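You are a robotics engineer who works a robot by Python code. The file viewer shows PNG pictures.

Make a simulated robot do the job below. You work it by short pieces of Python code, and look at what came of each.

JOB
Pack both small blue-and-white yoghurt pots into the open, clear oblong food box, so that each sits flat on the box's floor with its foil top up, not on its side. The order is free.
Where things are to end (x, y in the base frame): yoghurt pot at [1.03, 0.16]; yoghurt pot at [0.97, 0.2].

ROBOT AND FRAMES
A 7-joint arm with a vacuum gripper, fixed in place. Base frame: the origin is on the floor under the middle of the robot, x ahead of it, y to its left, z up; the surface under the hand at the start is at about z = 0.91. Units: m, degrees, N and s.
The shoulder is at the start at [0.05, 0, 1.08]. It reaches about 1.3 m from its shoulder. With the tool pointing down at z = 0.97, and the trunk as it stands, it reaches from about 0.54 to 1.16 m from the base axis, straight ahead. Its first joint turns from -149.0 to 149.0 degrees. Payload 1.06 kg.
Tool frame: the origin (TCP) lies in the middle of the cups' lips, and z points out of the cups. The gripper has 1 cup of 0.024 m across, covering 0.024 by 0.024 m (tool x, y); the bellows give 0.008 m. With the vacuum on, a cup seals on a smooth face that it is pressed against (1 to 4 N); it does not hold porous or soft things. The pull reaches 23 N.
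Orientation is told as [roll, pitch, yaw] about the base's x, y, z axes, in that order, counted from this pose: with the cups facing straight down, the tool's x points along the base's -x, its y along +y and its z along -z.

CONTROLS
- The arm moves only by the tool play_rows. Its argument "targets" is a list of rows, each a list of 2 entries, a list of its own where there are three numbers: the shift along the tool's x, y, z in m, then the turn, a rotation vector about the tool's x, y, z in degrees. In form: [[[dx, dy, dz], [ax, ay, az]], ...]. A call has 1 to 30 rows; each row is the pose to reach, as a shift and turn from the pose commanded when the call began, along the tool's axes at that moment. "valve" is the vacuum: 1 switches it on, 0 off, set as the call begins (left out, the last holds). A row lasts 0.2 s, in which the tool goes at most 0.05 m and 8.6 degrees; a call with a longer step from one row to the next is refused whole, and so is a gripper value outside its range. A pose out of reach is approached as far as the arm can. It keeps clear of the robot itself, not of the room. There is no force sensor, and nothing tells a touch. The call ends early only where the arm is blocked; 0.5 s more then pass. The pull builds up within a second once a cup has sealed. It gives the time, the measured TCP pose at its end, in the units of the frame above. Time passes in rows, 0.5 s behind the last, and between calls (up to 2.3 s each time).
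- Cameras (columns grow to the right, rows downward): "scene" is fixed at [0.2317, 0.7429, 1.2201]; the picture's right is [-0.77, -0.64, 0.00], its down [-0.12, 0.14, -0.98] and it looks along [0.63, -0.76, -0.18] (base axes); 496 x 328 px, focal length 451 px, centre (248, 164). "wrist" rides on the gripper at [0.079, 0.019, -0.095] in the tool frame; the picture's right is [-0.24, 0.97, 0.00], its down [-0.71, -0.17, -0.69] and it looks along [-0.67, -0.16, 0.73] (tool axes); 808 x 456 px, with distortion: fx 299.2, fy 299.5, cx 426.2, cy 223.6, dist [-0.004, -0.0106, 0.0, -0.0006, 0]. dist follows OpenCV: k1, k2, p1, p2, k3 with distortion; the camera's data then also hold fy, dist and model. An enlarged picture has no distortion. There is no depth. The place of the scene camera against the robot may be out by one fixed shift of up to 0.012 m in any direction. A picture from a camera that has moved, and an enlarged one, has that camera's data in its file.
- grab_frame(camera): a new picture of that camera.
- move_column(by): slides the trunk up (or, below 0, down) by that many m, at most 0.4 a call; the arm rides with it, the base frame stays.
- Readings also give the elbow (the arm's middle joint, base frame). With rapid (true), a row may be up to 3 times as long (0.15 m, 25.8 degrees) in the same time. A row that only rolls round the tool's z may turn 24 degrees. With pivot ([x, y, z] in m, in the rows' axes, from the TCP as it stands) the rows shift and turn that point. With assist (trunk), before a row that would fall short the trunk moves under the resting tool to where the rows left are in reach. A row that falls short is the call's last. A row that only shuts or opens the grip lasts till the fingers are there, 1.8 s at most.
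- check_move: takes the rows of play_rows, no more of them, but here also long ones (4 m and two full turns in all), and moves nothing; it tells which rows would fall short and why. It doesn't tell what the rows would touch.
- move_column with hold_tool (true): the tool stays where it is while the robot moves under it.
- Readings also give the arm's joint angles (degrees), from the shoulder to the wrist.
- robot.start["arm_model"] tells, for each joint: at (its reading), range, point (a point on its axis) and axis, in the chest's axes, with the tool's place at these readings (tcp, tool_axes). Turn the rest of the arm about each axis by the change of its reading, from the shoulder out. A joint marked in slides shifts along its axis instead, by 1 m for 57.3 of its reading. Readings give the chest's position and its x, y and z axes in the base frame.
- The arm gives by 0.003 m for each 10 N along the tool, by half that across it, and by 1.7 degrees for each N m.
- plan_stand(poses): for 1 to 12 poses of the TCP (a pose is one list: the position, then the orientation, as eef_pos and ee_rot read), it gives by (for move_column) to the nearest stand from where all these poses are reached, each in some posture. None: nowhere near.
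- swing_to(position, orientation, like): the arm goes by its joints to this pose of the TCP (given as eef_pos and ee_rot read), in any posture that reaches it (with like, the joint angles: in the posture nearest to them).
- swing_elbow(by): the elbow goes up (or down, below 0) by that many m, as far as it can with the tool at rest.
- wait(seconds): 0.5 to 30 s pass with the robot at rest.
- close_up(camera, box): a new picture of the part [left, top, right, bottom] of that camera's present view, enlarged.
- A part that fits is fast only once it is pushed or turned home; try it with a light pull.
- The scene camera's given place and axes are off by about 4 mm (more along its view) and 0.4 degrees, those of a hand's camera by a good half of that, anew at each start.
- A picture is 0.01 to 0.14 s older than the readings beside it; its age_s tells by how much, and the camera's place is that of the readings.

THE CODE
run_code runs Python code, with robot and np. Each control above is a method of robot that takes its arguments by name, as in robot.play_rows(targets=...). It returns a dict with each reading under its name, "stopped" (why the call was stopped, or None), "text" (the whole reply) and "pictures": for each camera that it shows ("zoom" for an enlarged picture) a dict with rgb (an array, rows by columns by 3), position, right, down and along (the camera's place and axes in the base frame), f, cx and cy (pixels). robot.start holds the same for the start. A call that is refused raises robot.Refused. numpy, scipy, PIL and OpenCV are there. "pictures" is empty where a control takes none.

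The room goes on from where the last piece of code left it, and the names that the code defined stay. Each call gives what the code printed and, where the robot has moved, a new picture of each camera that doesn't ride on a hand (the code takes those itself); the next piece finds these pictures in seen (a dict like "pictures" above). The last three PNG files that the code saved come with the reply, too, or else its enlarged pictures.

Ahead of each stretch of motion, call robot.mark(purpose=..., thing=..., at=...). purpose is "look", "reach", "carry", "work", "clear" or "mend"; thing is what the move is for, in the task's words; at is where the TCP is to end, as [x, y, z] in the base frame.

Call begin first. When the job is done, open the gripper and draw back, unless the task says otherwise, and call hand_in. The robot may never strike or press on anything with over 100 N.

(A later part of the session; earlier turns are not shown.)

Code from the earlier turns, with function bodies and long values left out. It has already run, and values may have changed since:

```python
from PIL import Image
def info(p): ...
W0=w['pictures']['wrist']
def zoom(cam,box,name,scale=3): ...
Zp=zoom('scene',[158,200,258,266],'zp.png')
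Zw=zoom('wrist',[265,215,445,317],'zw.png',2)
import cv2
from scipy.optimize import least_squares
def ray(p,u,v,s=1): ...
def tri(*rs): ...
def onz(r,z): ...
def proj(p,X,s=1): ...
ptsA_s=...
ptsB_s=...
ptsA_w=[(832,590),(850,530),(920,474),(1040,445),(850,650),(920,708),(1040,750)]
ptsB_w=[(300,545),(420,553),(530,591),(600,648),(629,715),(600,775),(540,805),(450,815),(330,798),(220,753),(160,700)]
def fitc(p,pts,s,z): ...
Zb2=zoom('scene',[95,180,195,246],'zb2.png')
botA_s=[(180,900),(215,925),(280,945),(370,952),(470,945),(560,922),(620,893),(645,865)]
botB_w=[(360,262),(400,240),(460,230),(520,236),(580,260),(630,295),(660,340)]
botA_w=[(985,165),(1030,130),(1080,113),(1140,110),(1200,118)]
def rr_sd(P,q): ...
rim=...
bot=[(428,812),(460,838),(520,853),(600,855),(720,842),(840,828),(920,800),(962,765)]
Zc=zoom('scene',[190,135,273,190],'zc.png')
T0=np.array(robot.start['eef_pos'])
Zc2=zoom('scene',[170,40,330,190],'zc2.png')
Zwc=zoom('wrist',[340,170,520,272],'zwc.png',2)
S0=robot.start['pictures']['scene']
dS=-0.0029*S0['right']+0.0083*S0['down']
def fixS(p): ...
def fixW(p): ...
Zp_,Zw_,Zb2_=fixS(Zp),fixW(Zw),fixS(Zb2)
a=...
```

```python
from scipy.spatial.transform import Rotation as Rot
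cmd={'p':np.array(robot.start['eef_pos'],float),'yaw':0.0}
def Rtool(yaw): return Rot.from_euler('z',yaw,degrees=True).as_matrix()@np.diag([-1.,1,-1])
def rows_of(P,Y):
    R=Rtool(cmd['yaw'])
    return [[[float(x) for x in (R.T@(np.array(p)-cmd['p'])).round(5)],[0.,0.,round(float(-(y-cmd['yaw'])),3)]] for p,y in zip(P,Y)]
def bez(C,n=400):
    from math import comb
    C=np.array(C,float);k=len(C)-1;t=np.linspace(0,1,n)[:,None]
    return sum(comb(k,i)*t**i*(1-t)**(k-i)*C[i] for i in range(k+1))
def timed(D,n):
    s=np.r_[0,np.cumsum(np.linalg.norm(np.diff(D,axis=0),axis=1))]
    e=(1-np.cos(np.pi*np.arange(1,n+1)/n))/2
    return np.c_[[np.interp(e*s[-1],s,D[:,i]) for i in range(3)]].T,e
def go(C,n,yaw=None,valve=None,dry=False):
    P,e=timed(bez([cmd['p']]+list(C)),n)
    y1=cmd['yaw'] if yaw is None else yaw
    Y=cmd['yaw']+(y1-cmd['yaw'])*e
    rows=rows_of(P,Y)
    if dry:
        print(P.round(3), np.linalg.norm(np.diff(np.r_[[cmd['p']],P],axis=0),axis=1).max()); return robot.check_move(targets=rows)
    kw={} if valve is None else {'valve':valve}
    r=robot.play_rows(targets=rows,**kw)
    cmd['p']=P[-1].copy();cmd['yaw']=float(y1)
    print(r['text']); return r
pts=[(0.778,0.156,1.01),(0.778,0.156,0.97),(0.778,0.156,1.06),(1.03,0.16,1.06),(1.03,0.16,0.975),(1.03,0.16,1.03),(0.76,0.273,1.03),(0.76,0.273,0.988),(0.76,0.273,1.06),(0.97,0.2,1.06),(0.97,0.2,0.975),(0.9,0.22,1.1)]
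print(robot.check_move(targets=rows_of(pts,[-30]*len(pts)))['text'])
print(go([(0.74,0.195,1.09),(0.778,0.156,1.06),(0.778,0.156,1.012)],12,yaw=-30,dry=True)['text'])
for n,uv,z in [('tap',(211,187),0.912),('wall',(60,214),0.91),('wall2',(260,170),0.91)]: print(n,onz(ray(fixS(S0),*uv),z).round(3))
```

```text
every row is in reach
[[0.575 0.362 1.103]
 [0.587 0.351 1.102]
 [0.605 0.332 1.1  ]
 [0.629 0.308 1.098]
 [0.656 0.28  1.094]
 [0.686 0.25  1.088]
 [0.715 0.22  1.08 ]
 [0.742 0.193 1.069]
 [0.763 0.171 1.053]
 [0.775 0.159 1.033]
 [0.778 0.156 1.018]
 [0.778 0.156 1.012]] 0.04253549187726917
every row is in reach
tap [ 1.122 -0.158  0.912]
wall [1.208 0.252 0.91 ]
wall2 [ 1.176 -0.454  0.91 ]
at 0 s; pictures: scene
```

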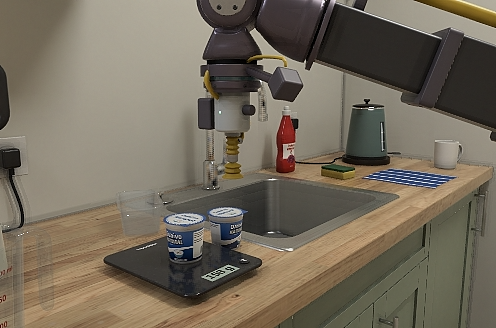

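```python
robot.mark(purpose='reach',thing='yoghurt pot on the counter',at=[0.778,0.156,0.971])
r1=go([(0.74,0.195,1.09),(0.778,0.156,1.06),(0.778,0.156,1.012)],12,yaw=-30)
W1=robot.grab_frame(camera='wrist')['pictures']['wrist']; print(info(W1))
Image.fromarray(W1['rgb']).resize((1616,912),Image.LANCZOS).save('w1.png')
Z1s=zoom('scene',[180,165,280,231],'z1s.png')
T1=np.array(r1['eef_pos']); print(proj(fixS(Z1s),T1,3))
```

```text
t: 2.9
eef_pos: [0.7781, 0.1563, 1.0114]
ee_rot: [-0.2, 0.0, -29.8]
joint angles: [-12.2, 99.6, 7.9, 7.9, -0.2, -99.7, 42.1]
elbow: [0.6854, 0.1346, 1.1906]
joints allow a turn about the tool's z of: [130.0, -210.0]
trunk travel left (down, up): [-0.575, 0.135]
chest position: [-0.0004, 0.0005, 1.0805]
chest axes: [[1.0, 0.0, -0.0001], [0.0, 1.0, 0.0], [0.0001, 0.0, 1.0]]
{'position': array([0.7179, 0.2131, 1.1087]), 'right': array([ 0.6894,  0.7245, -0.0015]), 'down': array([ 0.5284, -0.5014,  0.6852]), 'along': array([ 0.4956, -0.4731, -0.7284]), 'f': 299.2, 'cx': 426.2, 'cy': 223.6, 'fy': 299.5, 'dist': array([-0.004 , -0.0106,  0.    , -0.0006,  0.    ]), 'model': 'radial', 'age_s': 0.101}
z1s.png {'position': array([0.2317, 0.7429, 1.2201]), 'right': array([-0.7692, -0.639 ,  0.    ]), 'down': array([-0.1157,  0.1393, -0.9835]), 'along': array([ 0.6284, -0.7565, -0.181 ]), 'f': 2234.9, 'cx': 337.3, 'cy': -4.6, 'age_s': 0.108} (328, 496, 3)
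[[667.02902004 410.04773096]]
at 3 s; pictures: scene, w1.png, z1s.png
```

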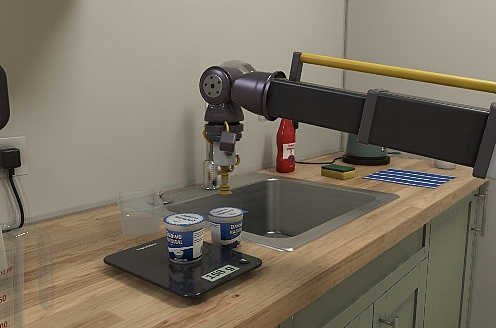

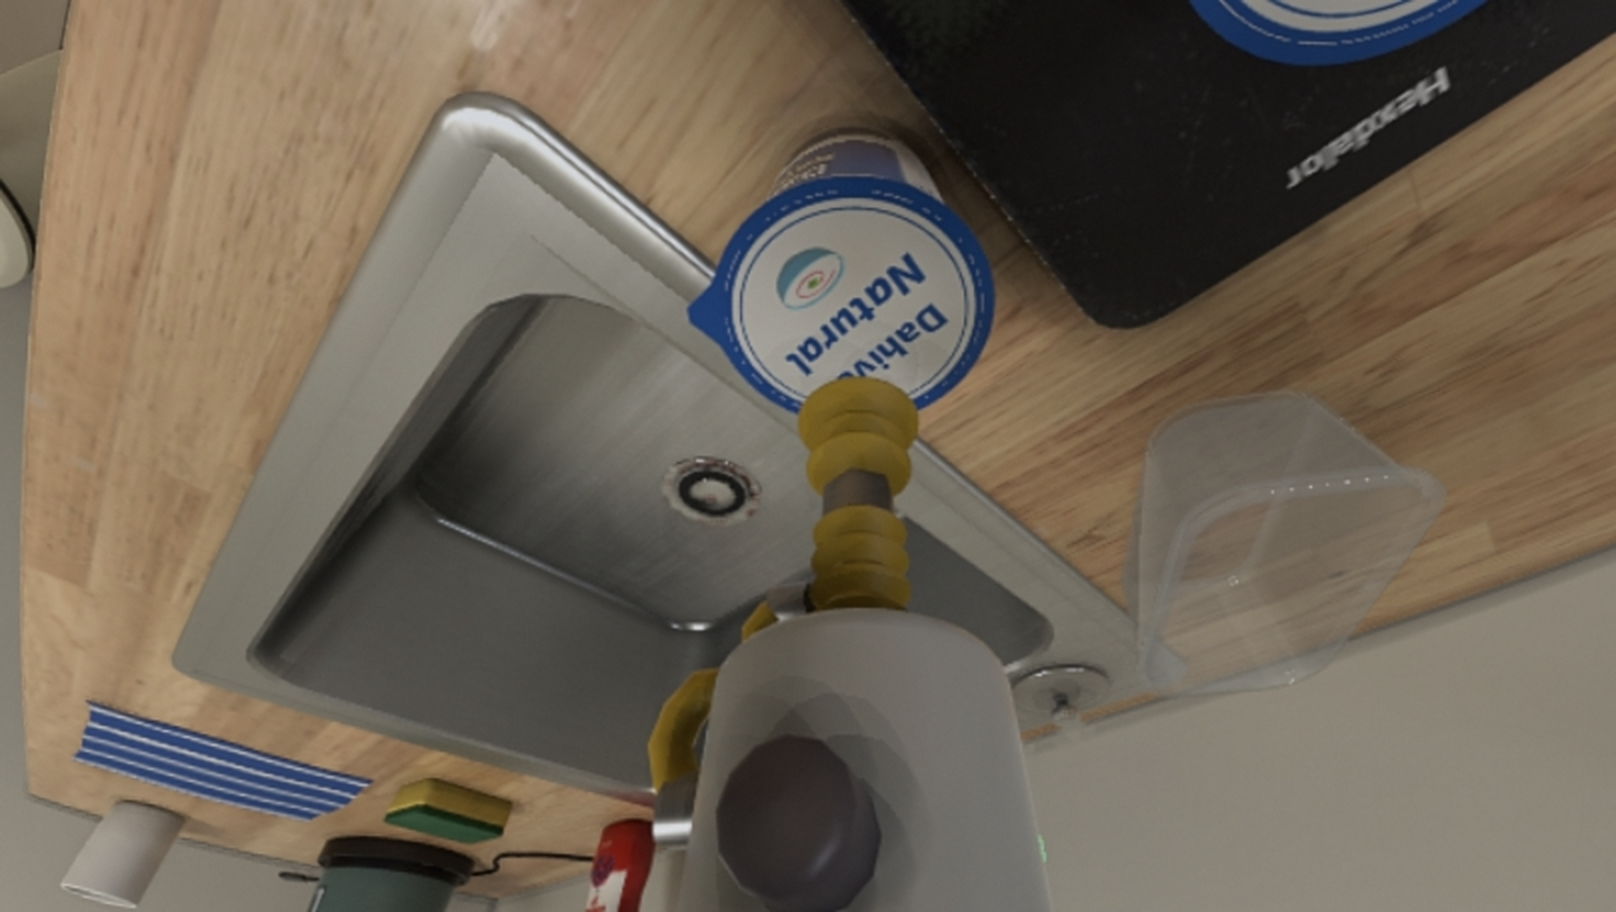

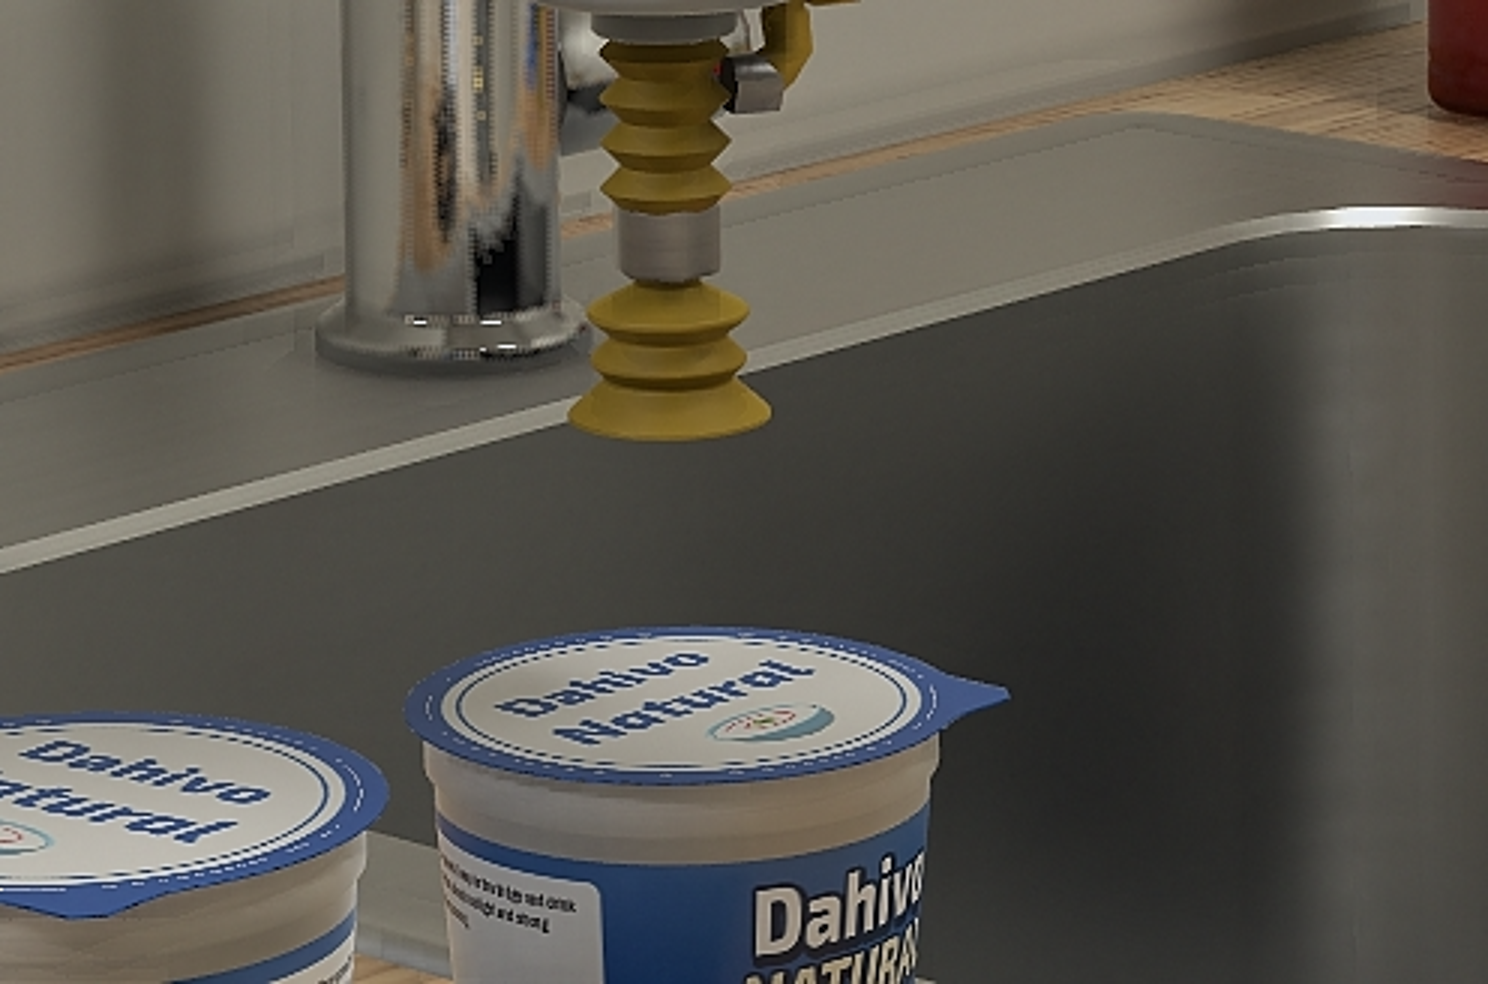

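```python
Z1l=zoom('wrist',[300,60,560,207],'z1l.png',2)
Z1b=zoom('wrist',[490,180,808,360],'z1b.png',2)
a=Z1b['rgb'].astype(float); g=a.mean(2); hp=g-cv2.GaussianBlur(g,(0,0),8)
a2=np.clip((a-a.mean())*2.0+128+hp[...,None]*4,0,255).astype(np.uint8)
Image.fromarray(a2).resize((a2.shape[1]*2,a2.shape[0]*2),Image.BICUBIC).save('z1b_e.png')
```

```text
z1l.png {'position': array([0.7179, 0.2131, 1.1087]), 'right': array([ 0.6894,  0.7245, -0.0015]), 'down': array([ 0.5284, -0.5014,  0.6852]), 'along': array([ 0.4956, -0.4731, -0.7284]), 'f': 921.9, 'cx': 391.5, 'cy': 506.3, 'age_s': 0.101} (455, 808, 3)
z1b.png {'position': array([0.7179, 0.2131, 1.1087]), 'right': array([ 0.6894,  0.7245, -0.0015]), 'down': array([ 0.5284, -0.5014,  0.6852]), 'along': array([ 0.4956, -0.4731, -0.7284]), 'f': 710.2, 'cx': -151.8, 'cy': 110.5, 'age_s': 0.101} (455, 808, 3)
at 3 s; pictures: z1l.png, z1b.png, z1b_e.png
```

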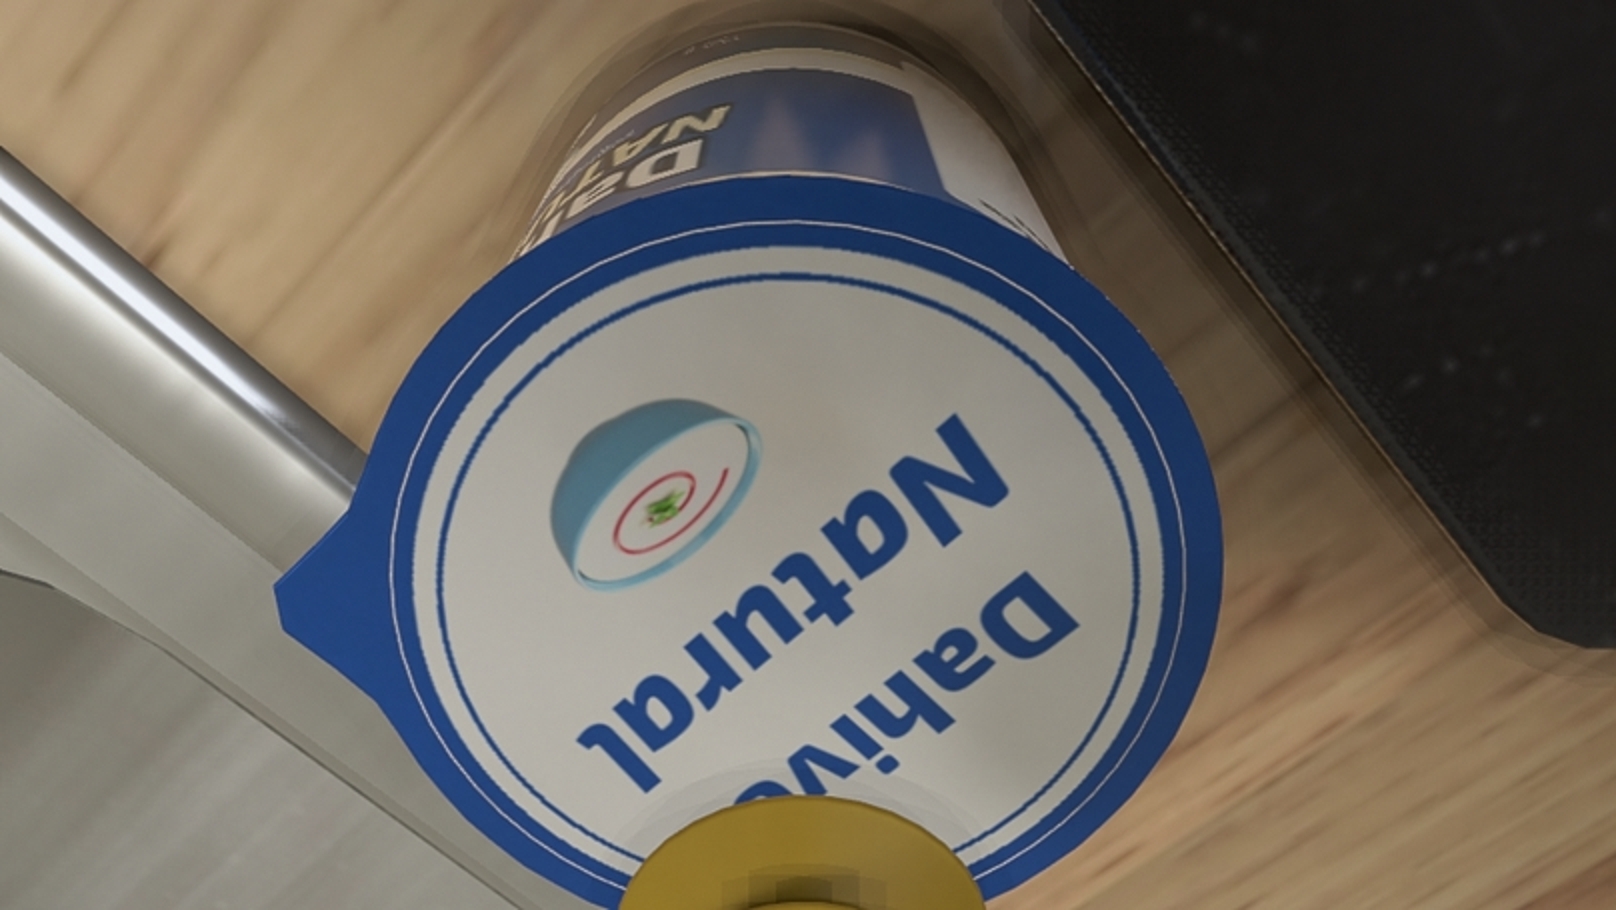

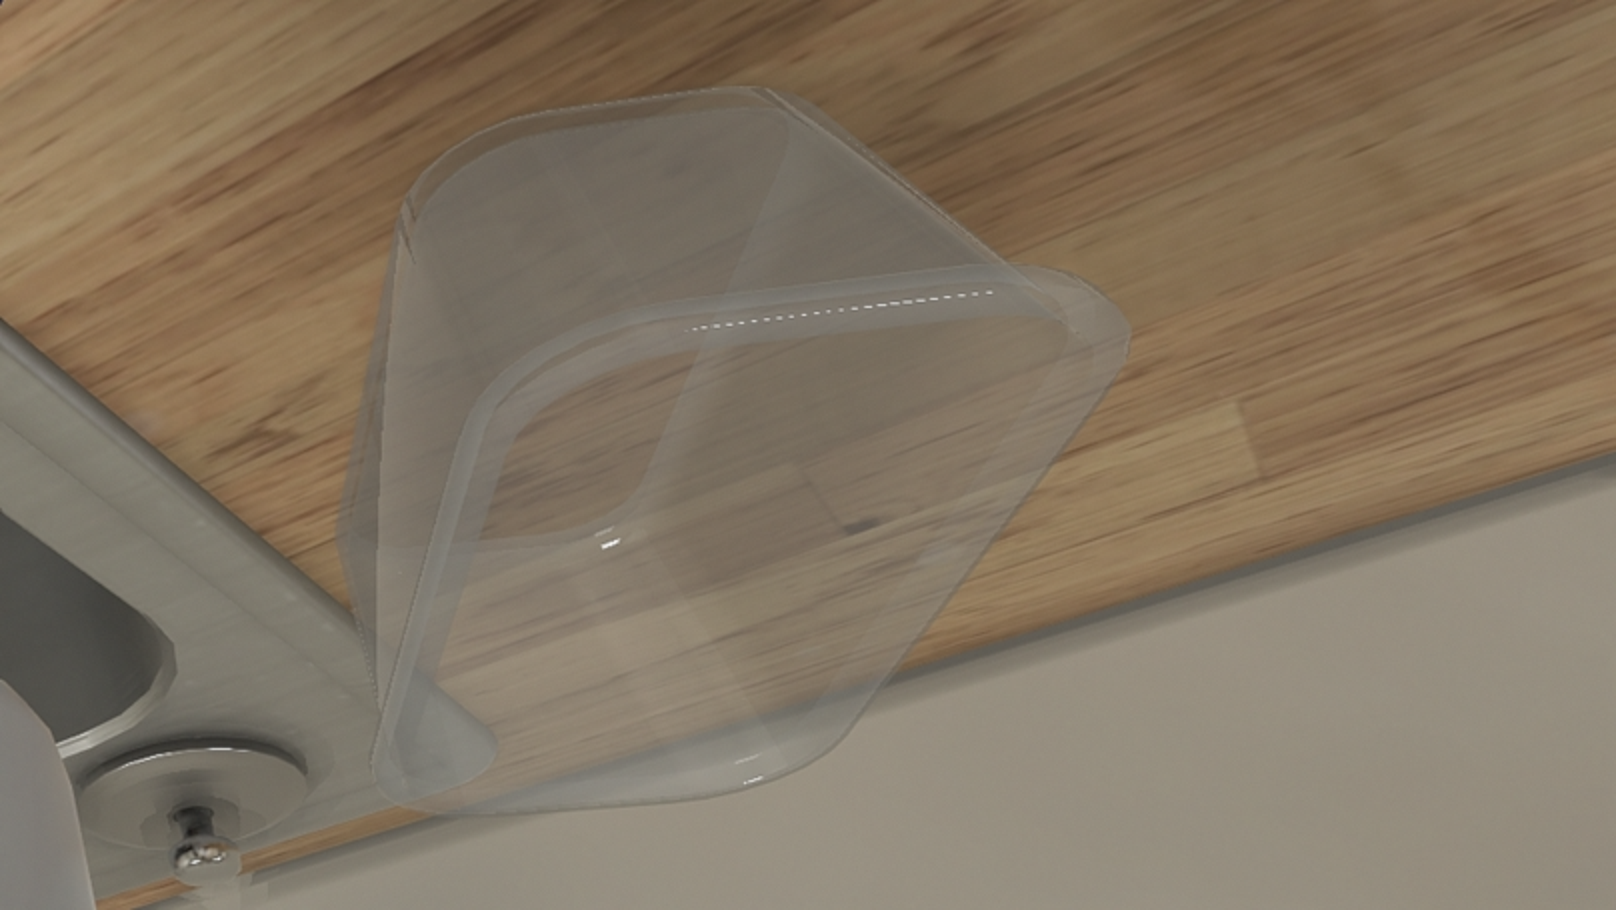

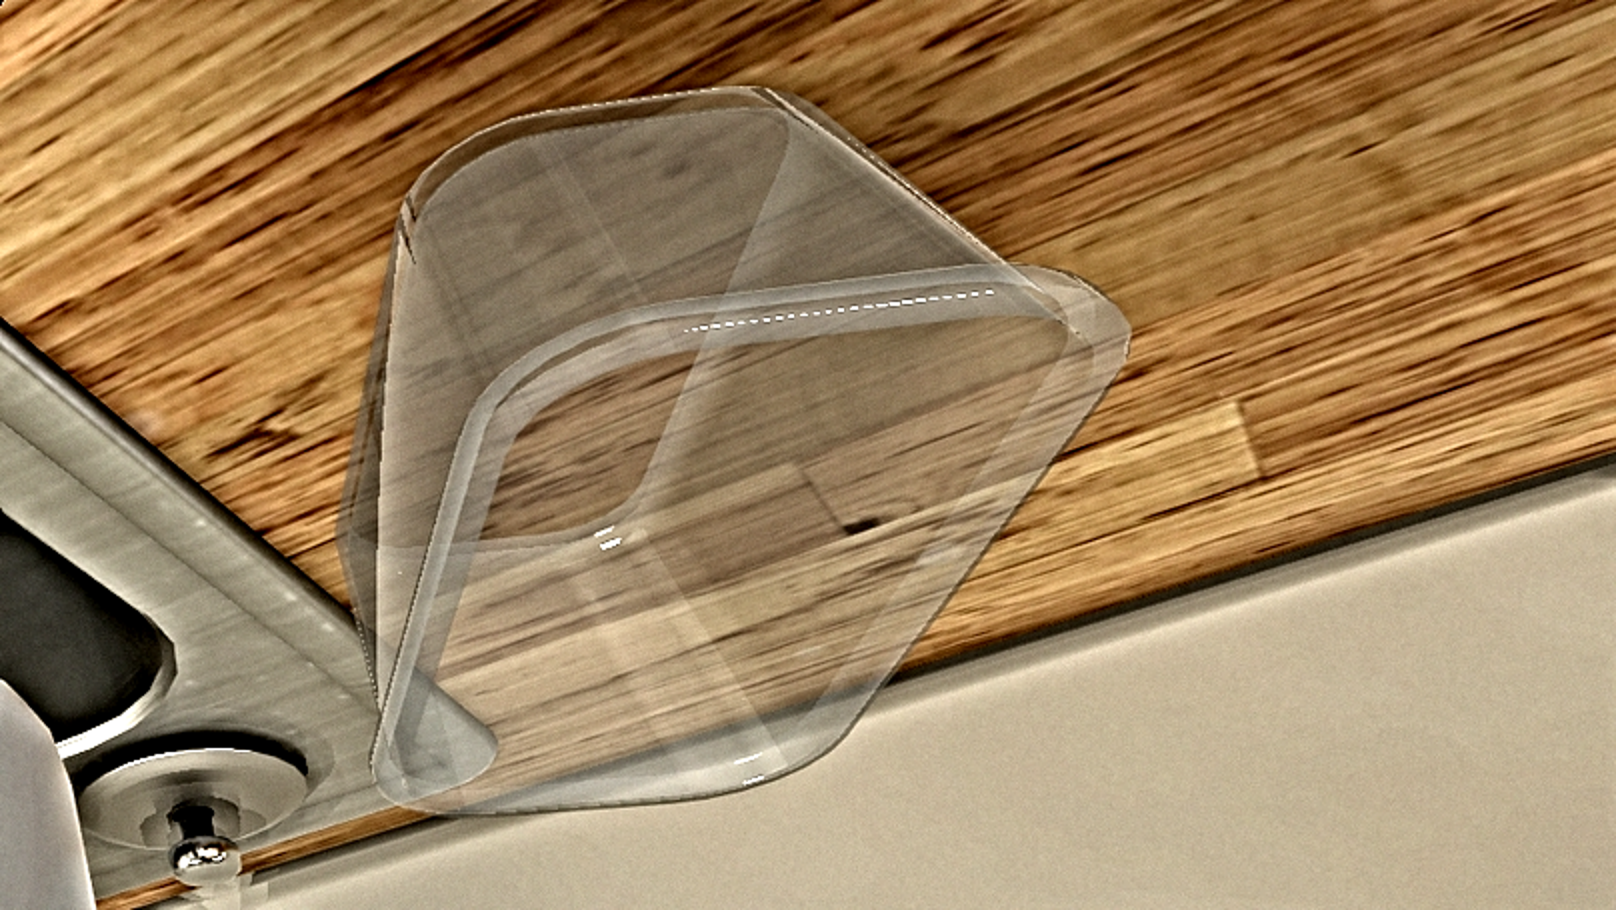

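```python
Z1l_,Z1b_=fixW(Z1l),fixW(Z1b)
print('logoB',tri(ray(Zp_,1098,198,3),ray(Zw_,338,635,2),ray(Z1l_,662,507,2)), tri(ray(Zw_,338,635,2),ray(Z1l_,662,507,2)))
print('tabB',tri(ray(Zp_,1337,174,3),ray(Zw_,97,604,2),ray(Z1l_,278,607,2)))
lidB=[(790,173),(640,195),(510,262),(420,365),(1070,268),(1160,360),(1210,470),(1222,570),(1195,690),(1130,790),(1030,875),(560,880),(450,795)]
for z in [0.972,0.975,0.978]: print(z,fitc(Z1l_,lidB,2,z))
rim_out=[(1130,335),(1115,380),(1040,483),(960,590),(880,692),(840,740),(790,773),(700,797),(580,808),(470,814),(410,808)]
rim_in=[(1060,330),(1020,314),(860,331),(700,349),(600,370),(540,408),(512,445),(480,545),(440,675),(1055,365),(980,472),(900,590)]
floor_in=[(790,130),(760,107),(650,117),(540,137),(470,165),(425,205),(775,180),(720,310),(665,440),(640,490),(600,520),(520,540),(420,547)]
bot_out=[(755,86),(650,97),(540,111),(470,136),(425,172),(402,208)]
def fitrr(p,pts,s,z,r0=None):
    P=np.array([onz(ray(p,u,v,s),z)[:2] for u,v in pts])
    r=least_squares(lambda q:rr_sd(P,q),[1.0,0.18,-0.57,0.08,0.045,0.02]); return r.x.round(4),np.degrees(r.x[2]).round(1),r.fun.std().round(4)
rim_all=rim_out+[(375,765),(400,660),(440,530),(480,420),(540,360),(640,323),(850,298),(1010,281),(1080,290)]
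for z in [0.96,0.965,0.97]:
    print(z,'out',fitrr(Z1b_,rim_all,2,z),'scene',fitrr(Zb2_,rim,3,z))
for z in [0.908,0.911,0.914]: print(z,'floor',fitrr(Z1b_,floor_in,2,z))
# counter points
print('knot',tri(ray(Zb2_,20,590,3),ray(Z1b_,860,526,2)))
print('joint',tri(ray(Zb2_,160,620,3),ray(Z1b_,797,465,2)))
print('knob',tri(ray(Zb2_,980,200,3),ray(Z1b_,205,858,2)))
print('sinkcorner',tri(ray(Zb2_,438,378,3),ray(Z1b_,497,745,2)))
```

```text
logoB (array([0.7617, 0.1568, 0.9759]), [0.0009, 0.0009, 0.0003]) (array([0.7611, 0.1578, 0.9776]), [0.0, 0.0])
tabB (array([0.7469, 0.1278, 0.9756]), [0.001, 0.0013, 0.0007])
0.972 (array([0.7774, 0.1559, 0.0361]), 0.0001)
0.975 (array([0.7761, 0.1571, 0.0353]), 0.0001)
0.978 (array([0.7748, 0.1584, 0.0345]), 0.0001)
0.96 out (array([ 1.0231,  0.1831, -0.5671,  0.0878,  0.0498,  0.0288]), np.float64(-32.5), np.float64(0.0007)) scene (array([ 1.0221,  0.1679, -0.5653,  0.0839,  0.0462,  0.0293]), np.float64(-32.4), np.float64(0.0006))
0.965 out (array([ 1.0128,  0.1841, -0.5671,  0.0848,  0.0481,  0.0278]), np.float64(-32.5), np.float64(0.0006)) scene (array([ 1.0065,  0.1793, -0.5653,  0.0822,  0.0453,  0.0287]), np.float64(-32.4), np.float64(0.0006))
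0.97 out (array([ 1.0025,  0.1851, -0.5671,  0.0819,  0.0464,  0.0268]), np.float64(-32.5), np.float64(0.0006)) scene (array([ 0.9908,  0.1908, -0.5653,  0.0806,  0.0444,  0.0281]), np.float64(-32.4), np.float64(0.0006))
0.908 floor (array([ 1.0089,  0.1852, -0.5729,  0.0676,  0.0319,  0.0172]), np.float64(-32.8), np.float64(0.0007))
0.911 floor (array([ 1.0046,  0.1856, -0.5729,  0.0666,  0.0314,  0.0169]), np.float64(-32.8), np.float64(0.0007))
0.914 floor (array([ 1.0002,  0.1861, -0.5729,  0.0656,  0.0309,  0.0167]), np.float64(-32.8), np.float64(0.0007))
knot (array([1.1165, 0.2165, 0.9083]), [0.002, 0.002])
joint (array([1.0835, 0.2131, 0.9081]), [0.0005, 0.0005])
knob (array([1.1152, 0.033 , 0.9342]), [0.003, 0.003])
sinkcorner (array([1.1637, 0.1086, 0.9095]), [0.0019, 0.0019])
at 3 s; pictures: none, as the robot has not moved
```

```python
robot.mark(purpose='reach',thing='yoghurt pot on the counter',at=[0.7755,0.1577,0.972])
r2=go([(0.7755,0.1577,0.995),(0.7755,0.1577,0.972)],5,valve=1)
Z2s=zoom('scene',[180,185,280,251],'z2s.png')
Z2l=zoom('wrist',[280,110,580,280],'z2l.png',2)
```

```text
t: 4.2
eef_pos: [0.7754, 0.1595, 0.9769]
ee_rot: [-0.1, -0.1, -29.8]
joint angles: [-12.4, 96.8, 7.7, 7.7, -0.2, -96.8, 42.3]
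elbow: [0.6797, 0.1396, 1.1557]
joints allow a turn about the tool's z of: [130.0, -210.0]
trunk travel left (down, up): [-0.575, 0.135]
chest position: [-0.0014, 0.0001, 1.0803]
chest axes: [[1.0, 0.0, 0.0008], [0.0, 1.0, 0.0001], [-0.0008, -0.0001, 1.0]]
z2s.png {'position': array([0.2317, 0.7429, 1.2201]), 'right': array([-0.7692, -0.639 ,  0.    ]), 'down': array([-0.1157,  0.1393, -0.9835]), 'along': array([ 0.6284, -0.7565, -0.181 ]), 'f': 2234.9, 'cx': 337.3, 'cy': -103.8, 'age_s': 0.079} (328, 496, 3)
z2l.png {'position': array([0.7163, 0.2154, 1.0722]), 'right': array([ 6.877e-01,  7.260e-01, -3.000e-04]), 'down': array([ 0.5273, -0.4992,  0.6877]), 'along': array([ 0.4991, -0.473 , -0.726 ]), 'f': 799.3, 'cx': 393.3, 'cy': 304.4, 'age_s': 0.106} (455, 808, 3)
at 4 s; pictures: scene, z2s.png, z2l.png
```

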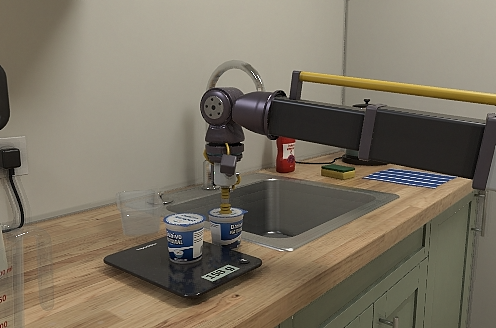

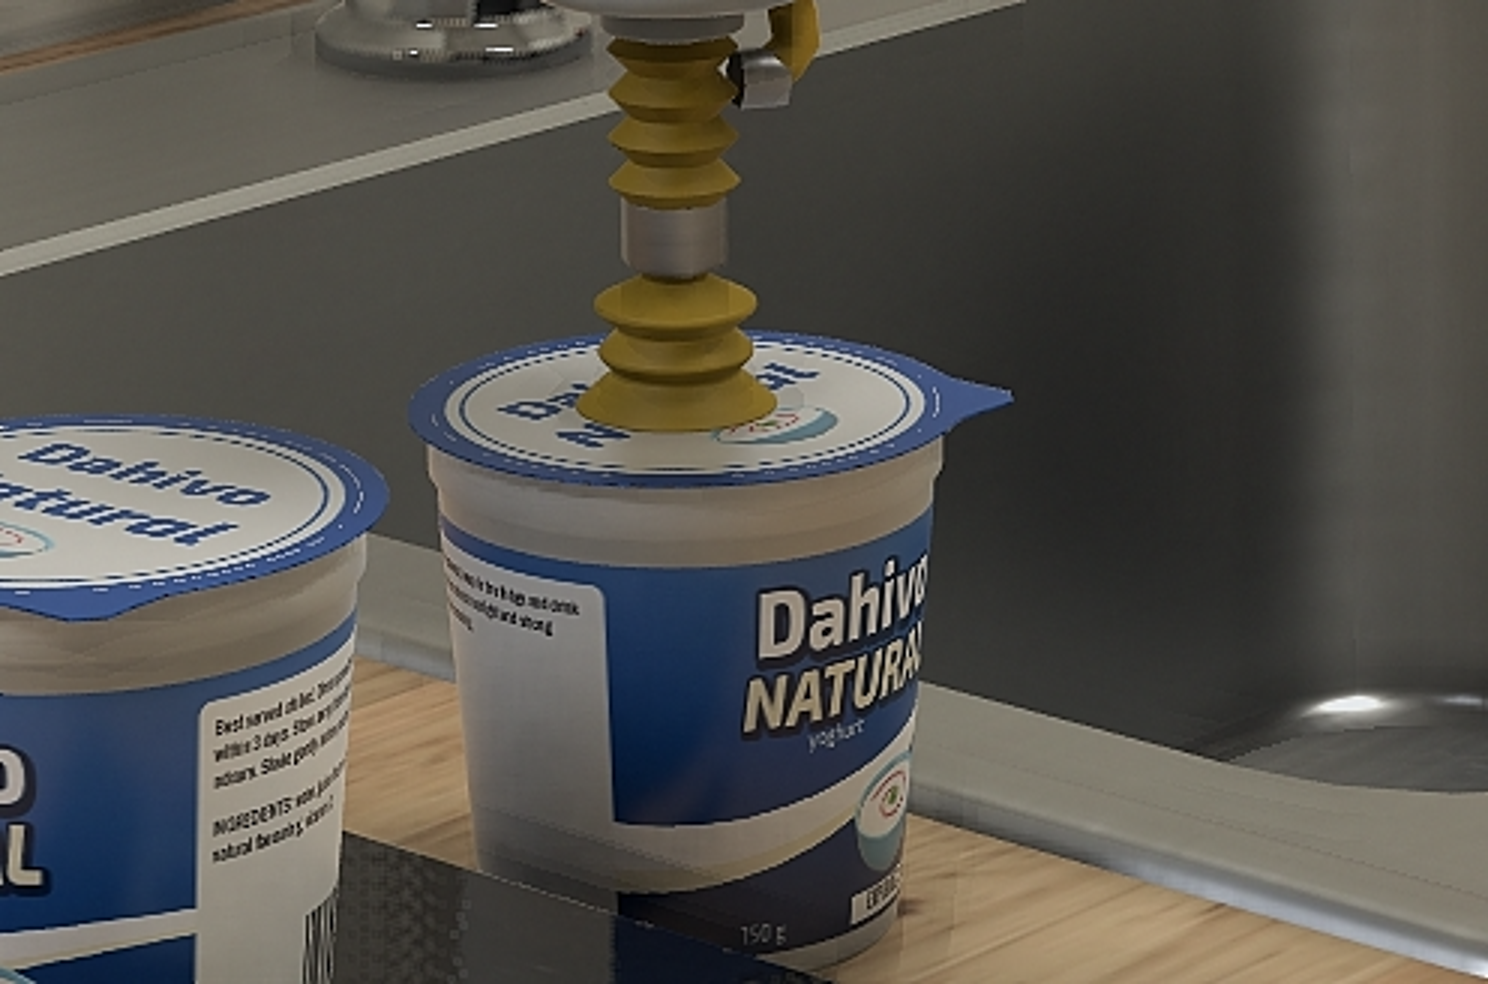

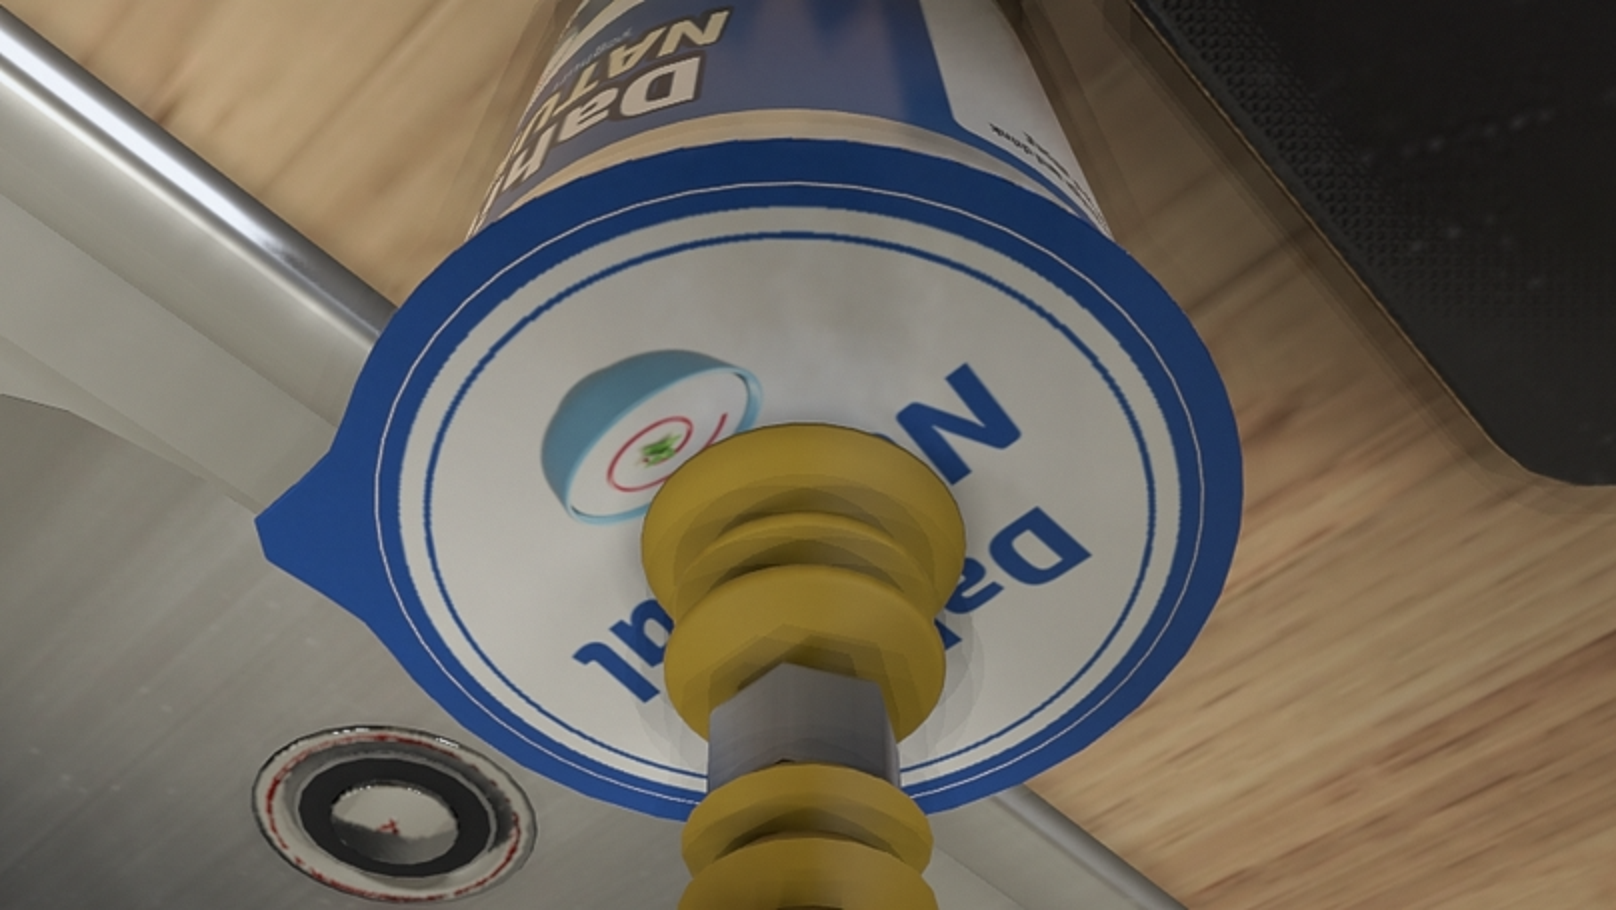

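```python
BC=np.array([1.001,0.184]); ax=np.array([np.cos(np.radians(-32.5)),np.sin(np.radians(-32.5))])
far=BC+0.037*ax; near=BC-0.037*ax; print(far,near)
C=[(0.7755,0.1577,1.06),(0.7755,0.1577,1.10),(0.90,0.16,1.085),(far[0],far[1],1.095),(far[0],far[1],1.05)]
P,_=timed(bez([cmd['p']]+C),16); print(P.round(3))
assert all(p[2]>1.048 for p in P if p[0]>0.86)
robot.mark(purpose='carry',thing='yoghurt pot from the counter',at=[float(far[0]),float(far[1]),0.979])
r3=go(C,16,valve=1)
W3=robot.grab_frame(camera='wrist')['pictures']['wrist']
Z3s=zoom('scene',[80,150,210,236],'z3s.png')
Z3w=zoom('wrist',[200,0,660,260],'z3w.png',2)
```

```text
[1.03220548 0.16411991] [0.96979452 0.20388009]
[[0.776 0.158 0.975]
 [0.776 0.158 0.985]
 [0.776 0.158 1.001]
 [0.778 0.158 1.023]
 [0.787 0.158 1.047]
 [0.808 0.158 1.068]
 [0.839 0.159 1.079]
 [0.872 0.16  1.084]
 [0.906 0.161 1.085]
 [0.938 0.162 1.084]
 [0.968 0.162 1.082]
 [0.994 0.163 1.077]
 [1.014 0.164 1.071]
 [1.027 0.164 1.062]
 [1.032 0.164 1.053]
 [1.032 0.164 1.05 ]]
t: 7.7
eef_pos: [1.0318, 0.1641, 1.0494]
ee_rot: [-0.2, 0.0, -29.8]
joint angles: [-9.5, 99.3, 15.2, 15.2, -0.2, -99.4, 39.4]
elbow: [0.9347, 0.1475, 1.2271]
joints allow a turn about the tool's z of: [130.0, -210.0]
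trunk travel left (down, up): [-0.575, 0.135]
chest position: [-0.0004, 0.0008, 1.0806]
chest axes: [[1.0, 0.0, -0.0002], [0.0, 1.0, 0.0], [0.0002, 0.0, 1.0]]
z3s.png {'position': array([0.2317, 0.7429, 1.2201]), 'right': array([-0.7692, -0.639 ,  0.    ]), 'down': array([-0.1157,  0.1393, -0.9835]), 'along': array([ 0.6284, -0.7565, -0.181 ]), 'f': 1718.5, 'cx': 640.8, 'cy': 53.4, 'age_s': 0.098} (328, 496, 3)
z3w.png {'position': array([0.9734, 0.2192, 1.1449]), 'right': array([ 0.6898,  0.724 , -0.0029]), 'down': array([ 0.5285, -0.5007,  0.6856]), 'along': array([ 0.4949, -0.4744, -0.728 ]), 'f': 514.0, 'cx': 396.1, 'cy': 392.2, 'age_s': 0.091} (455, 808, 3)
at 8 s; pictures: scene, z3s.png, z3w.png
```

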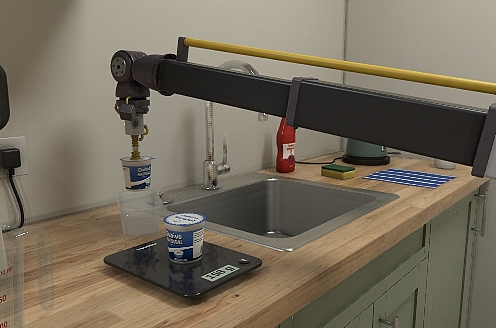

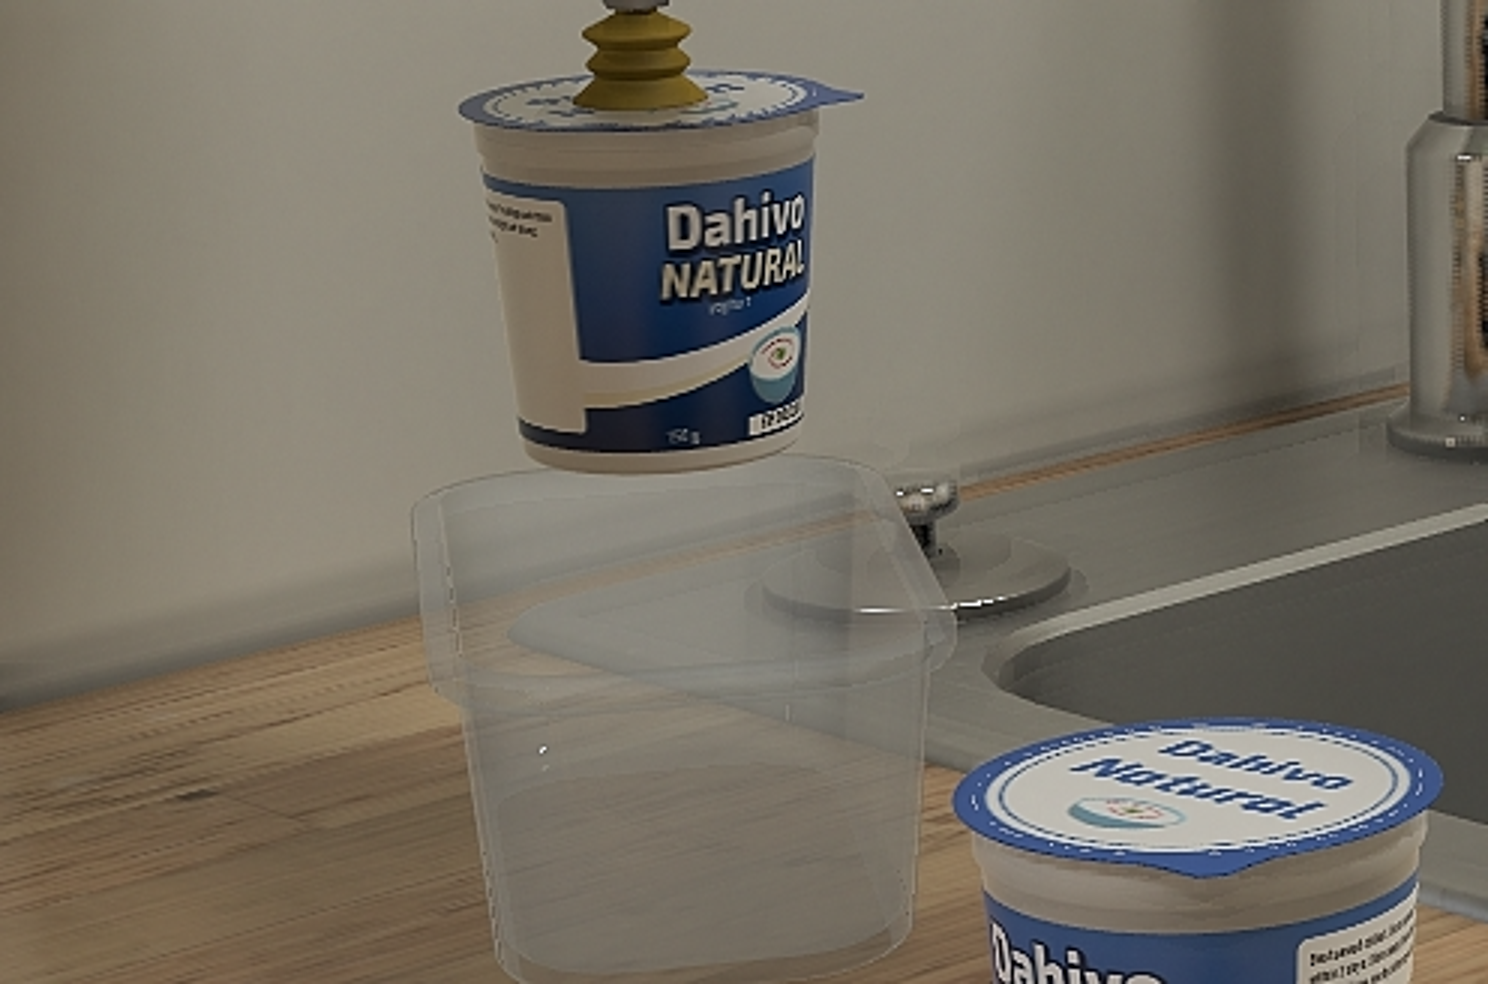

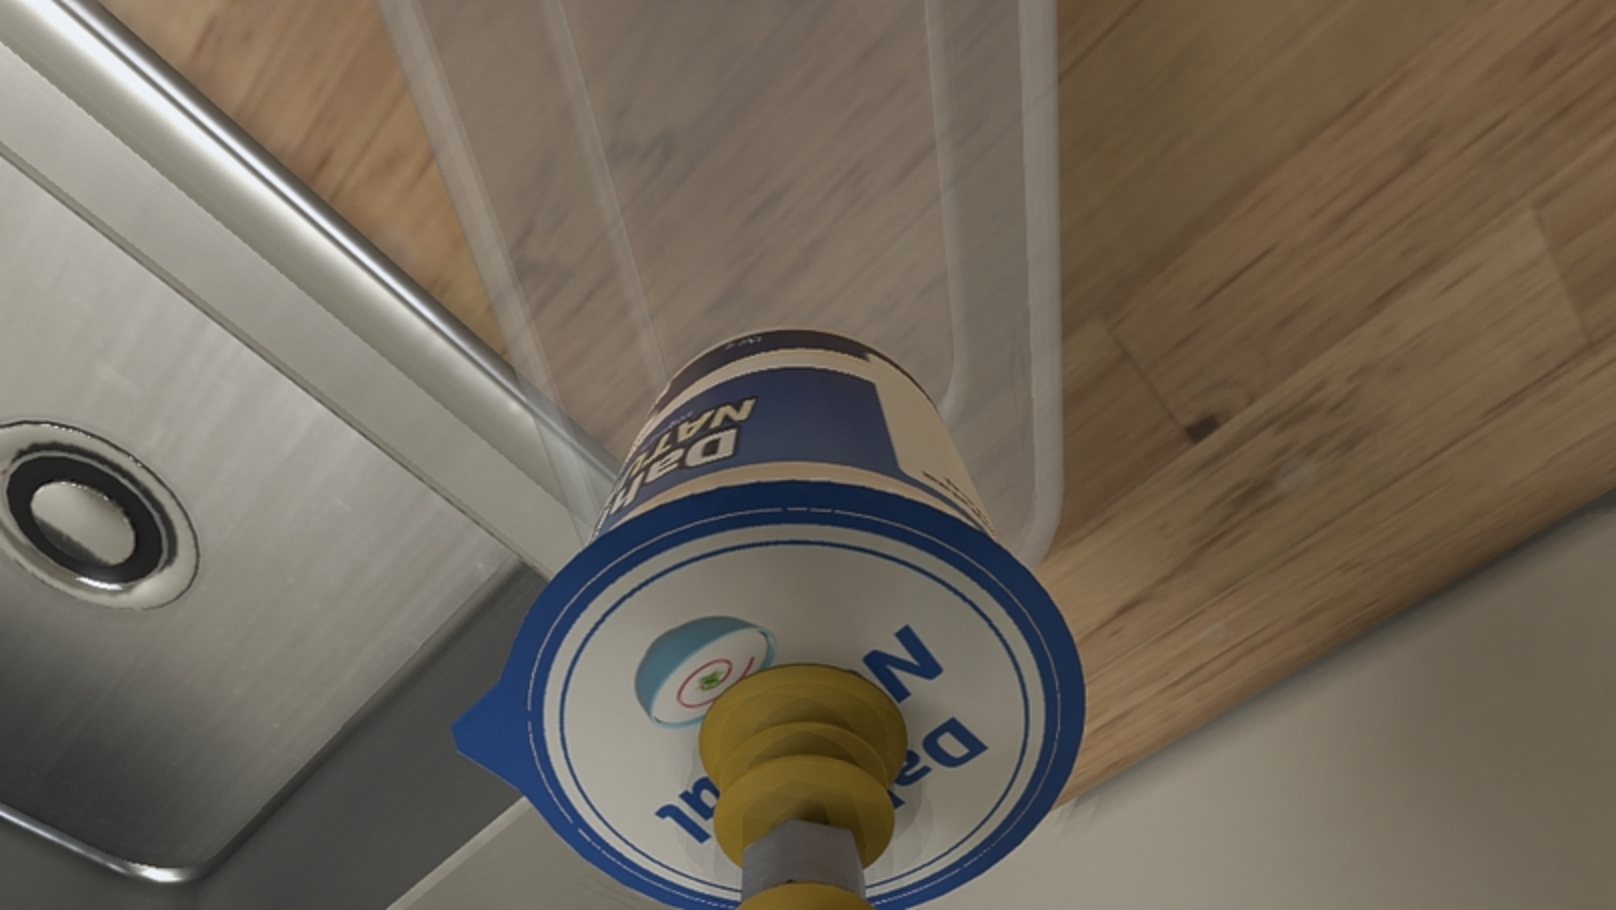

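```python
Z3w_=fixW(Z3w)
print('knot',tri(ray(Z3w_,1200,428,2),ray(Z1b_,860,526,2)),'joint',tri(ray(Z3w_,1102,318,2),ray(Z1b_,797,465,2)),'j2',tri(ray(Z3w_,1530,205,2),ray(Z1b_,1240,400,2)))
nrm=np.array([-ax[1],ax[0]])
def loc(P): P=np.atleast_2d(P)[:,:2]-BC; return np.c_[P@ax,P@nrm].round(4)
rim3=[(380,0),(440,170),(490,300),(570,510),(1057,0),(1060,250),(1063,490),(1055,535),(1040,562)]
fl3=[(563,0),(610,190),(662,375),(925,0),(942,200),(953,350),(948,385),(940,402)]
for z in (0.966,0.969,0.972): print(z,loc([onz(ray(Z3w_,*p,2),z) for p in rim3]).tolist())
print(loc([onz(ray(Z3w_,*p,2),0.912) for p in fl3]).tolist())
lid3=[(795,480),(680,495),(590,541),(530,610),(900,494),(1000,543),(1060,615),(1085,705),(1065,790),(1010,860),(940,900),(560,845),(630,895)]
bot3=[(795,328),(740,337),(695,360),(670,387),(850,337),(900,363),(930,396)]
T3=np.array(r3['eef_pos'])
c=fitc(Z3w_,lid3,2,T3[2]); print('lid',c,loc(c[0][:2]))
c=fitc(Z3w_,bot3,2,T3[2]-0.066); print('bot',c,loc(c[0][:2]))
print('tcp',loc(T3),proj(fixS(Z3s),T3,3))
# joint fit of the rim and floor over both wrist views
def res(q):
    g=[q[0],q[1],q[2],q[3],q[4],q[5]]; f=[q[0],q[1],q[2],q[7],q[8],q[9]]
    out=[rr_sd(np.array([onz(ray(p,u,v,2),q[6])[:2] for u,v in pts]),g) for p,pts in ((Z1b_,rim_all),(Z3w_,rim3))]
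    out+=[rr_sd(np.array([onz(ray(p,u,v,2),q[10])[:2] for u,v in pts]),f) for p,pts in ((Z1b_,floor_in),(Z3w_,fl3))]
    return np.concatenate(out)
r=least_squares(res,[1.001,.184,-.567,.082,.046,.027,.969,.066,.031,.017,.912]); print(r.x.round(4),r.fun.std())
```

```text
knot (array([1.1137, 0.2161, 0.9119]), [0.0007, 0.0007]) joint (array([1.0761, 0.2127, 0.9127]), [0.0005, 0.0005]) j2 (array([1.1171, 0.288 , 0.9121]), [0.0011, 0.0011])
0.966 [[-0.0353, -0.0463], [-0.0142, -0.0469], [0.0051, -0.0468], [0.044, -0.0467], [-0.0172, 0.0461], [0.0154, 0.046], [0.0578, 0.0458], [0.0671, 0.0441], [0.0726, 0.0411]]
0.969 [[-0.0354, -0.0453], [-0.0147, -0.0459], [0.0043, -0.0458], [0.0425, -0.0457], [-0.0176, 0.0456], [0.0145, 0.0454], [0.0561, 0.0452], [0.0653, 0.0436], [0.0707, 0.0406]]
0.972 [[-0.0355, -0.0443], [-0.0152, -0.0448], [0.0035, -0.0447], [0.0411, -0.0446], [-0.018, 0.0451], [0.0135, 0.0449], [0.0544, 0.0447], [0.0634, 0.0431], [0.0688, 0.0402]]
[[-0.0268, -0.032], [0.0042, -0.0332], [0.0421, -0.0332], [-0.0142, 0.0323], [0.0188, 0.0323], [0.0491, 0.0319], [0.0568, 0.0301], [0.0603, 0.0279]]
lid (array([1.0334, 0.1606, 0.0357]), 0.0002) [[ 0.0399 -0.0023]]
bot (array([1.0333, 0.1613, 0.0268]), 0.0001) [[ 0.0394 -0.0018]]
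tcp [[ 0.0367 -0.0002]] [[635.59690842  88.94904004]]
[ 0.9995  0.1853 -0.5741  0.0809  0.0455  0.0252  0.9715  0.0654  0.0319
  0.0168  0.9144] 0.0007169370060992325
at 8 s; pictures: none, as the robot has not moved
```

```python
tg=far-0.0025*ax+0.0017*nrm; print(tg)
robot.mark(purpose='carry',thing='yoghurt pot from the counter',at=[float(tg[0]),float(tg[1]),0.9785])
r4=go([(tg[0],tg[1],1.04),(tg[0],tg[1],1.02),(tg[0],tg[1],0.9785)],8,valve=1)
Z4s=zoom('scene',[95,178,195,244],'z4s.png')
Z4w=zoom('wrist',[150,20,710,336],'z4w.png',2)
```

```text
[1.03101041 0.16689693]
t: 9.5
eef_pos: [1.0296, 0.1668, 0.9804]
ee_rot: [-0.1, -0.1, -29.8]
joint angles: [-9.7, 95.4, 14.9, 14.9, -0.2, -95.4, 39.6]
elbow: [0.9322, 0.1488, 1.1663]
joints allow a turn about the tool's z of: [130.0, -210.0]
trunk travel left (down, up): [-0.575, 0.135]
chest position: [-0.0004, -0.0004, 1.0794]
chest axes: [[1.0, -0.0001, 0.0004], [0.0001, 1.0, 0.0001], [-0.0004, -0.0001, 1.0]]
z4s.png {'position': array([0.2317, 0.7429, 1.2201]), 'right': array([-0.7692, -0.639 ,  0.    ]), 'down': array([-0.1157,  0.1393, -0.9835]), 'along': array([ 0.6284, -0.7565, -0.181 ]), 'f': 2234.9, 'cx': 758.9, 'cy': -69.1, 'age_s': 0.09} (328, 496, 3)
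z4w.png {'position': array([0.9705, 0.2235, 1.0765]), 'right': array([ 0.6883,  0.7255, -0.0014]), 'down': array([ 0.5278, -0.4994,  0.687 ]), 'along': array([ 0.4978, -0.4736, -0.7266]), 'f': 420.1, 'cx': 397.1, 'cy': 294.3, 'age_s': 0.083} (455, 808, 3)
at 10 s; pictures: scene, z4s.png, z4w.png
```

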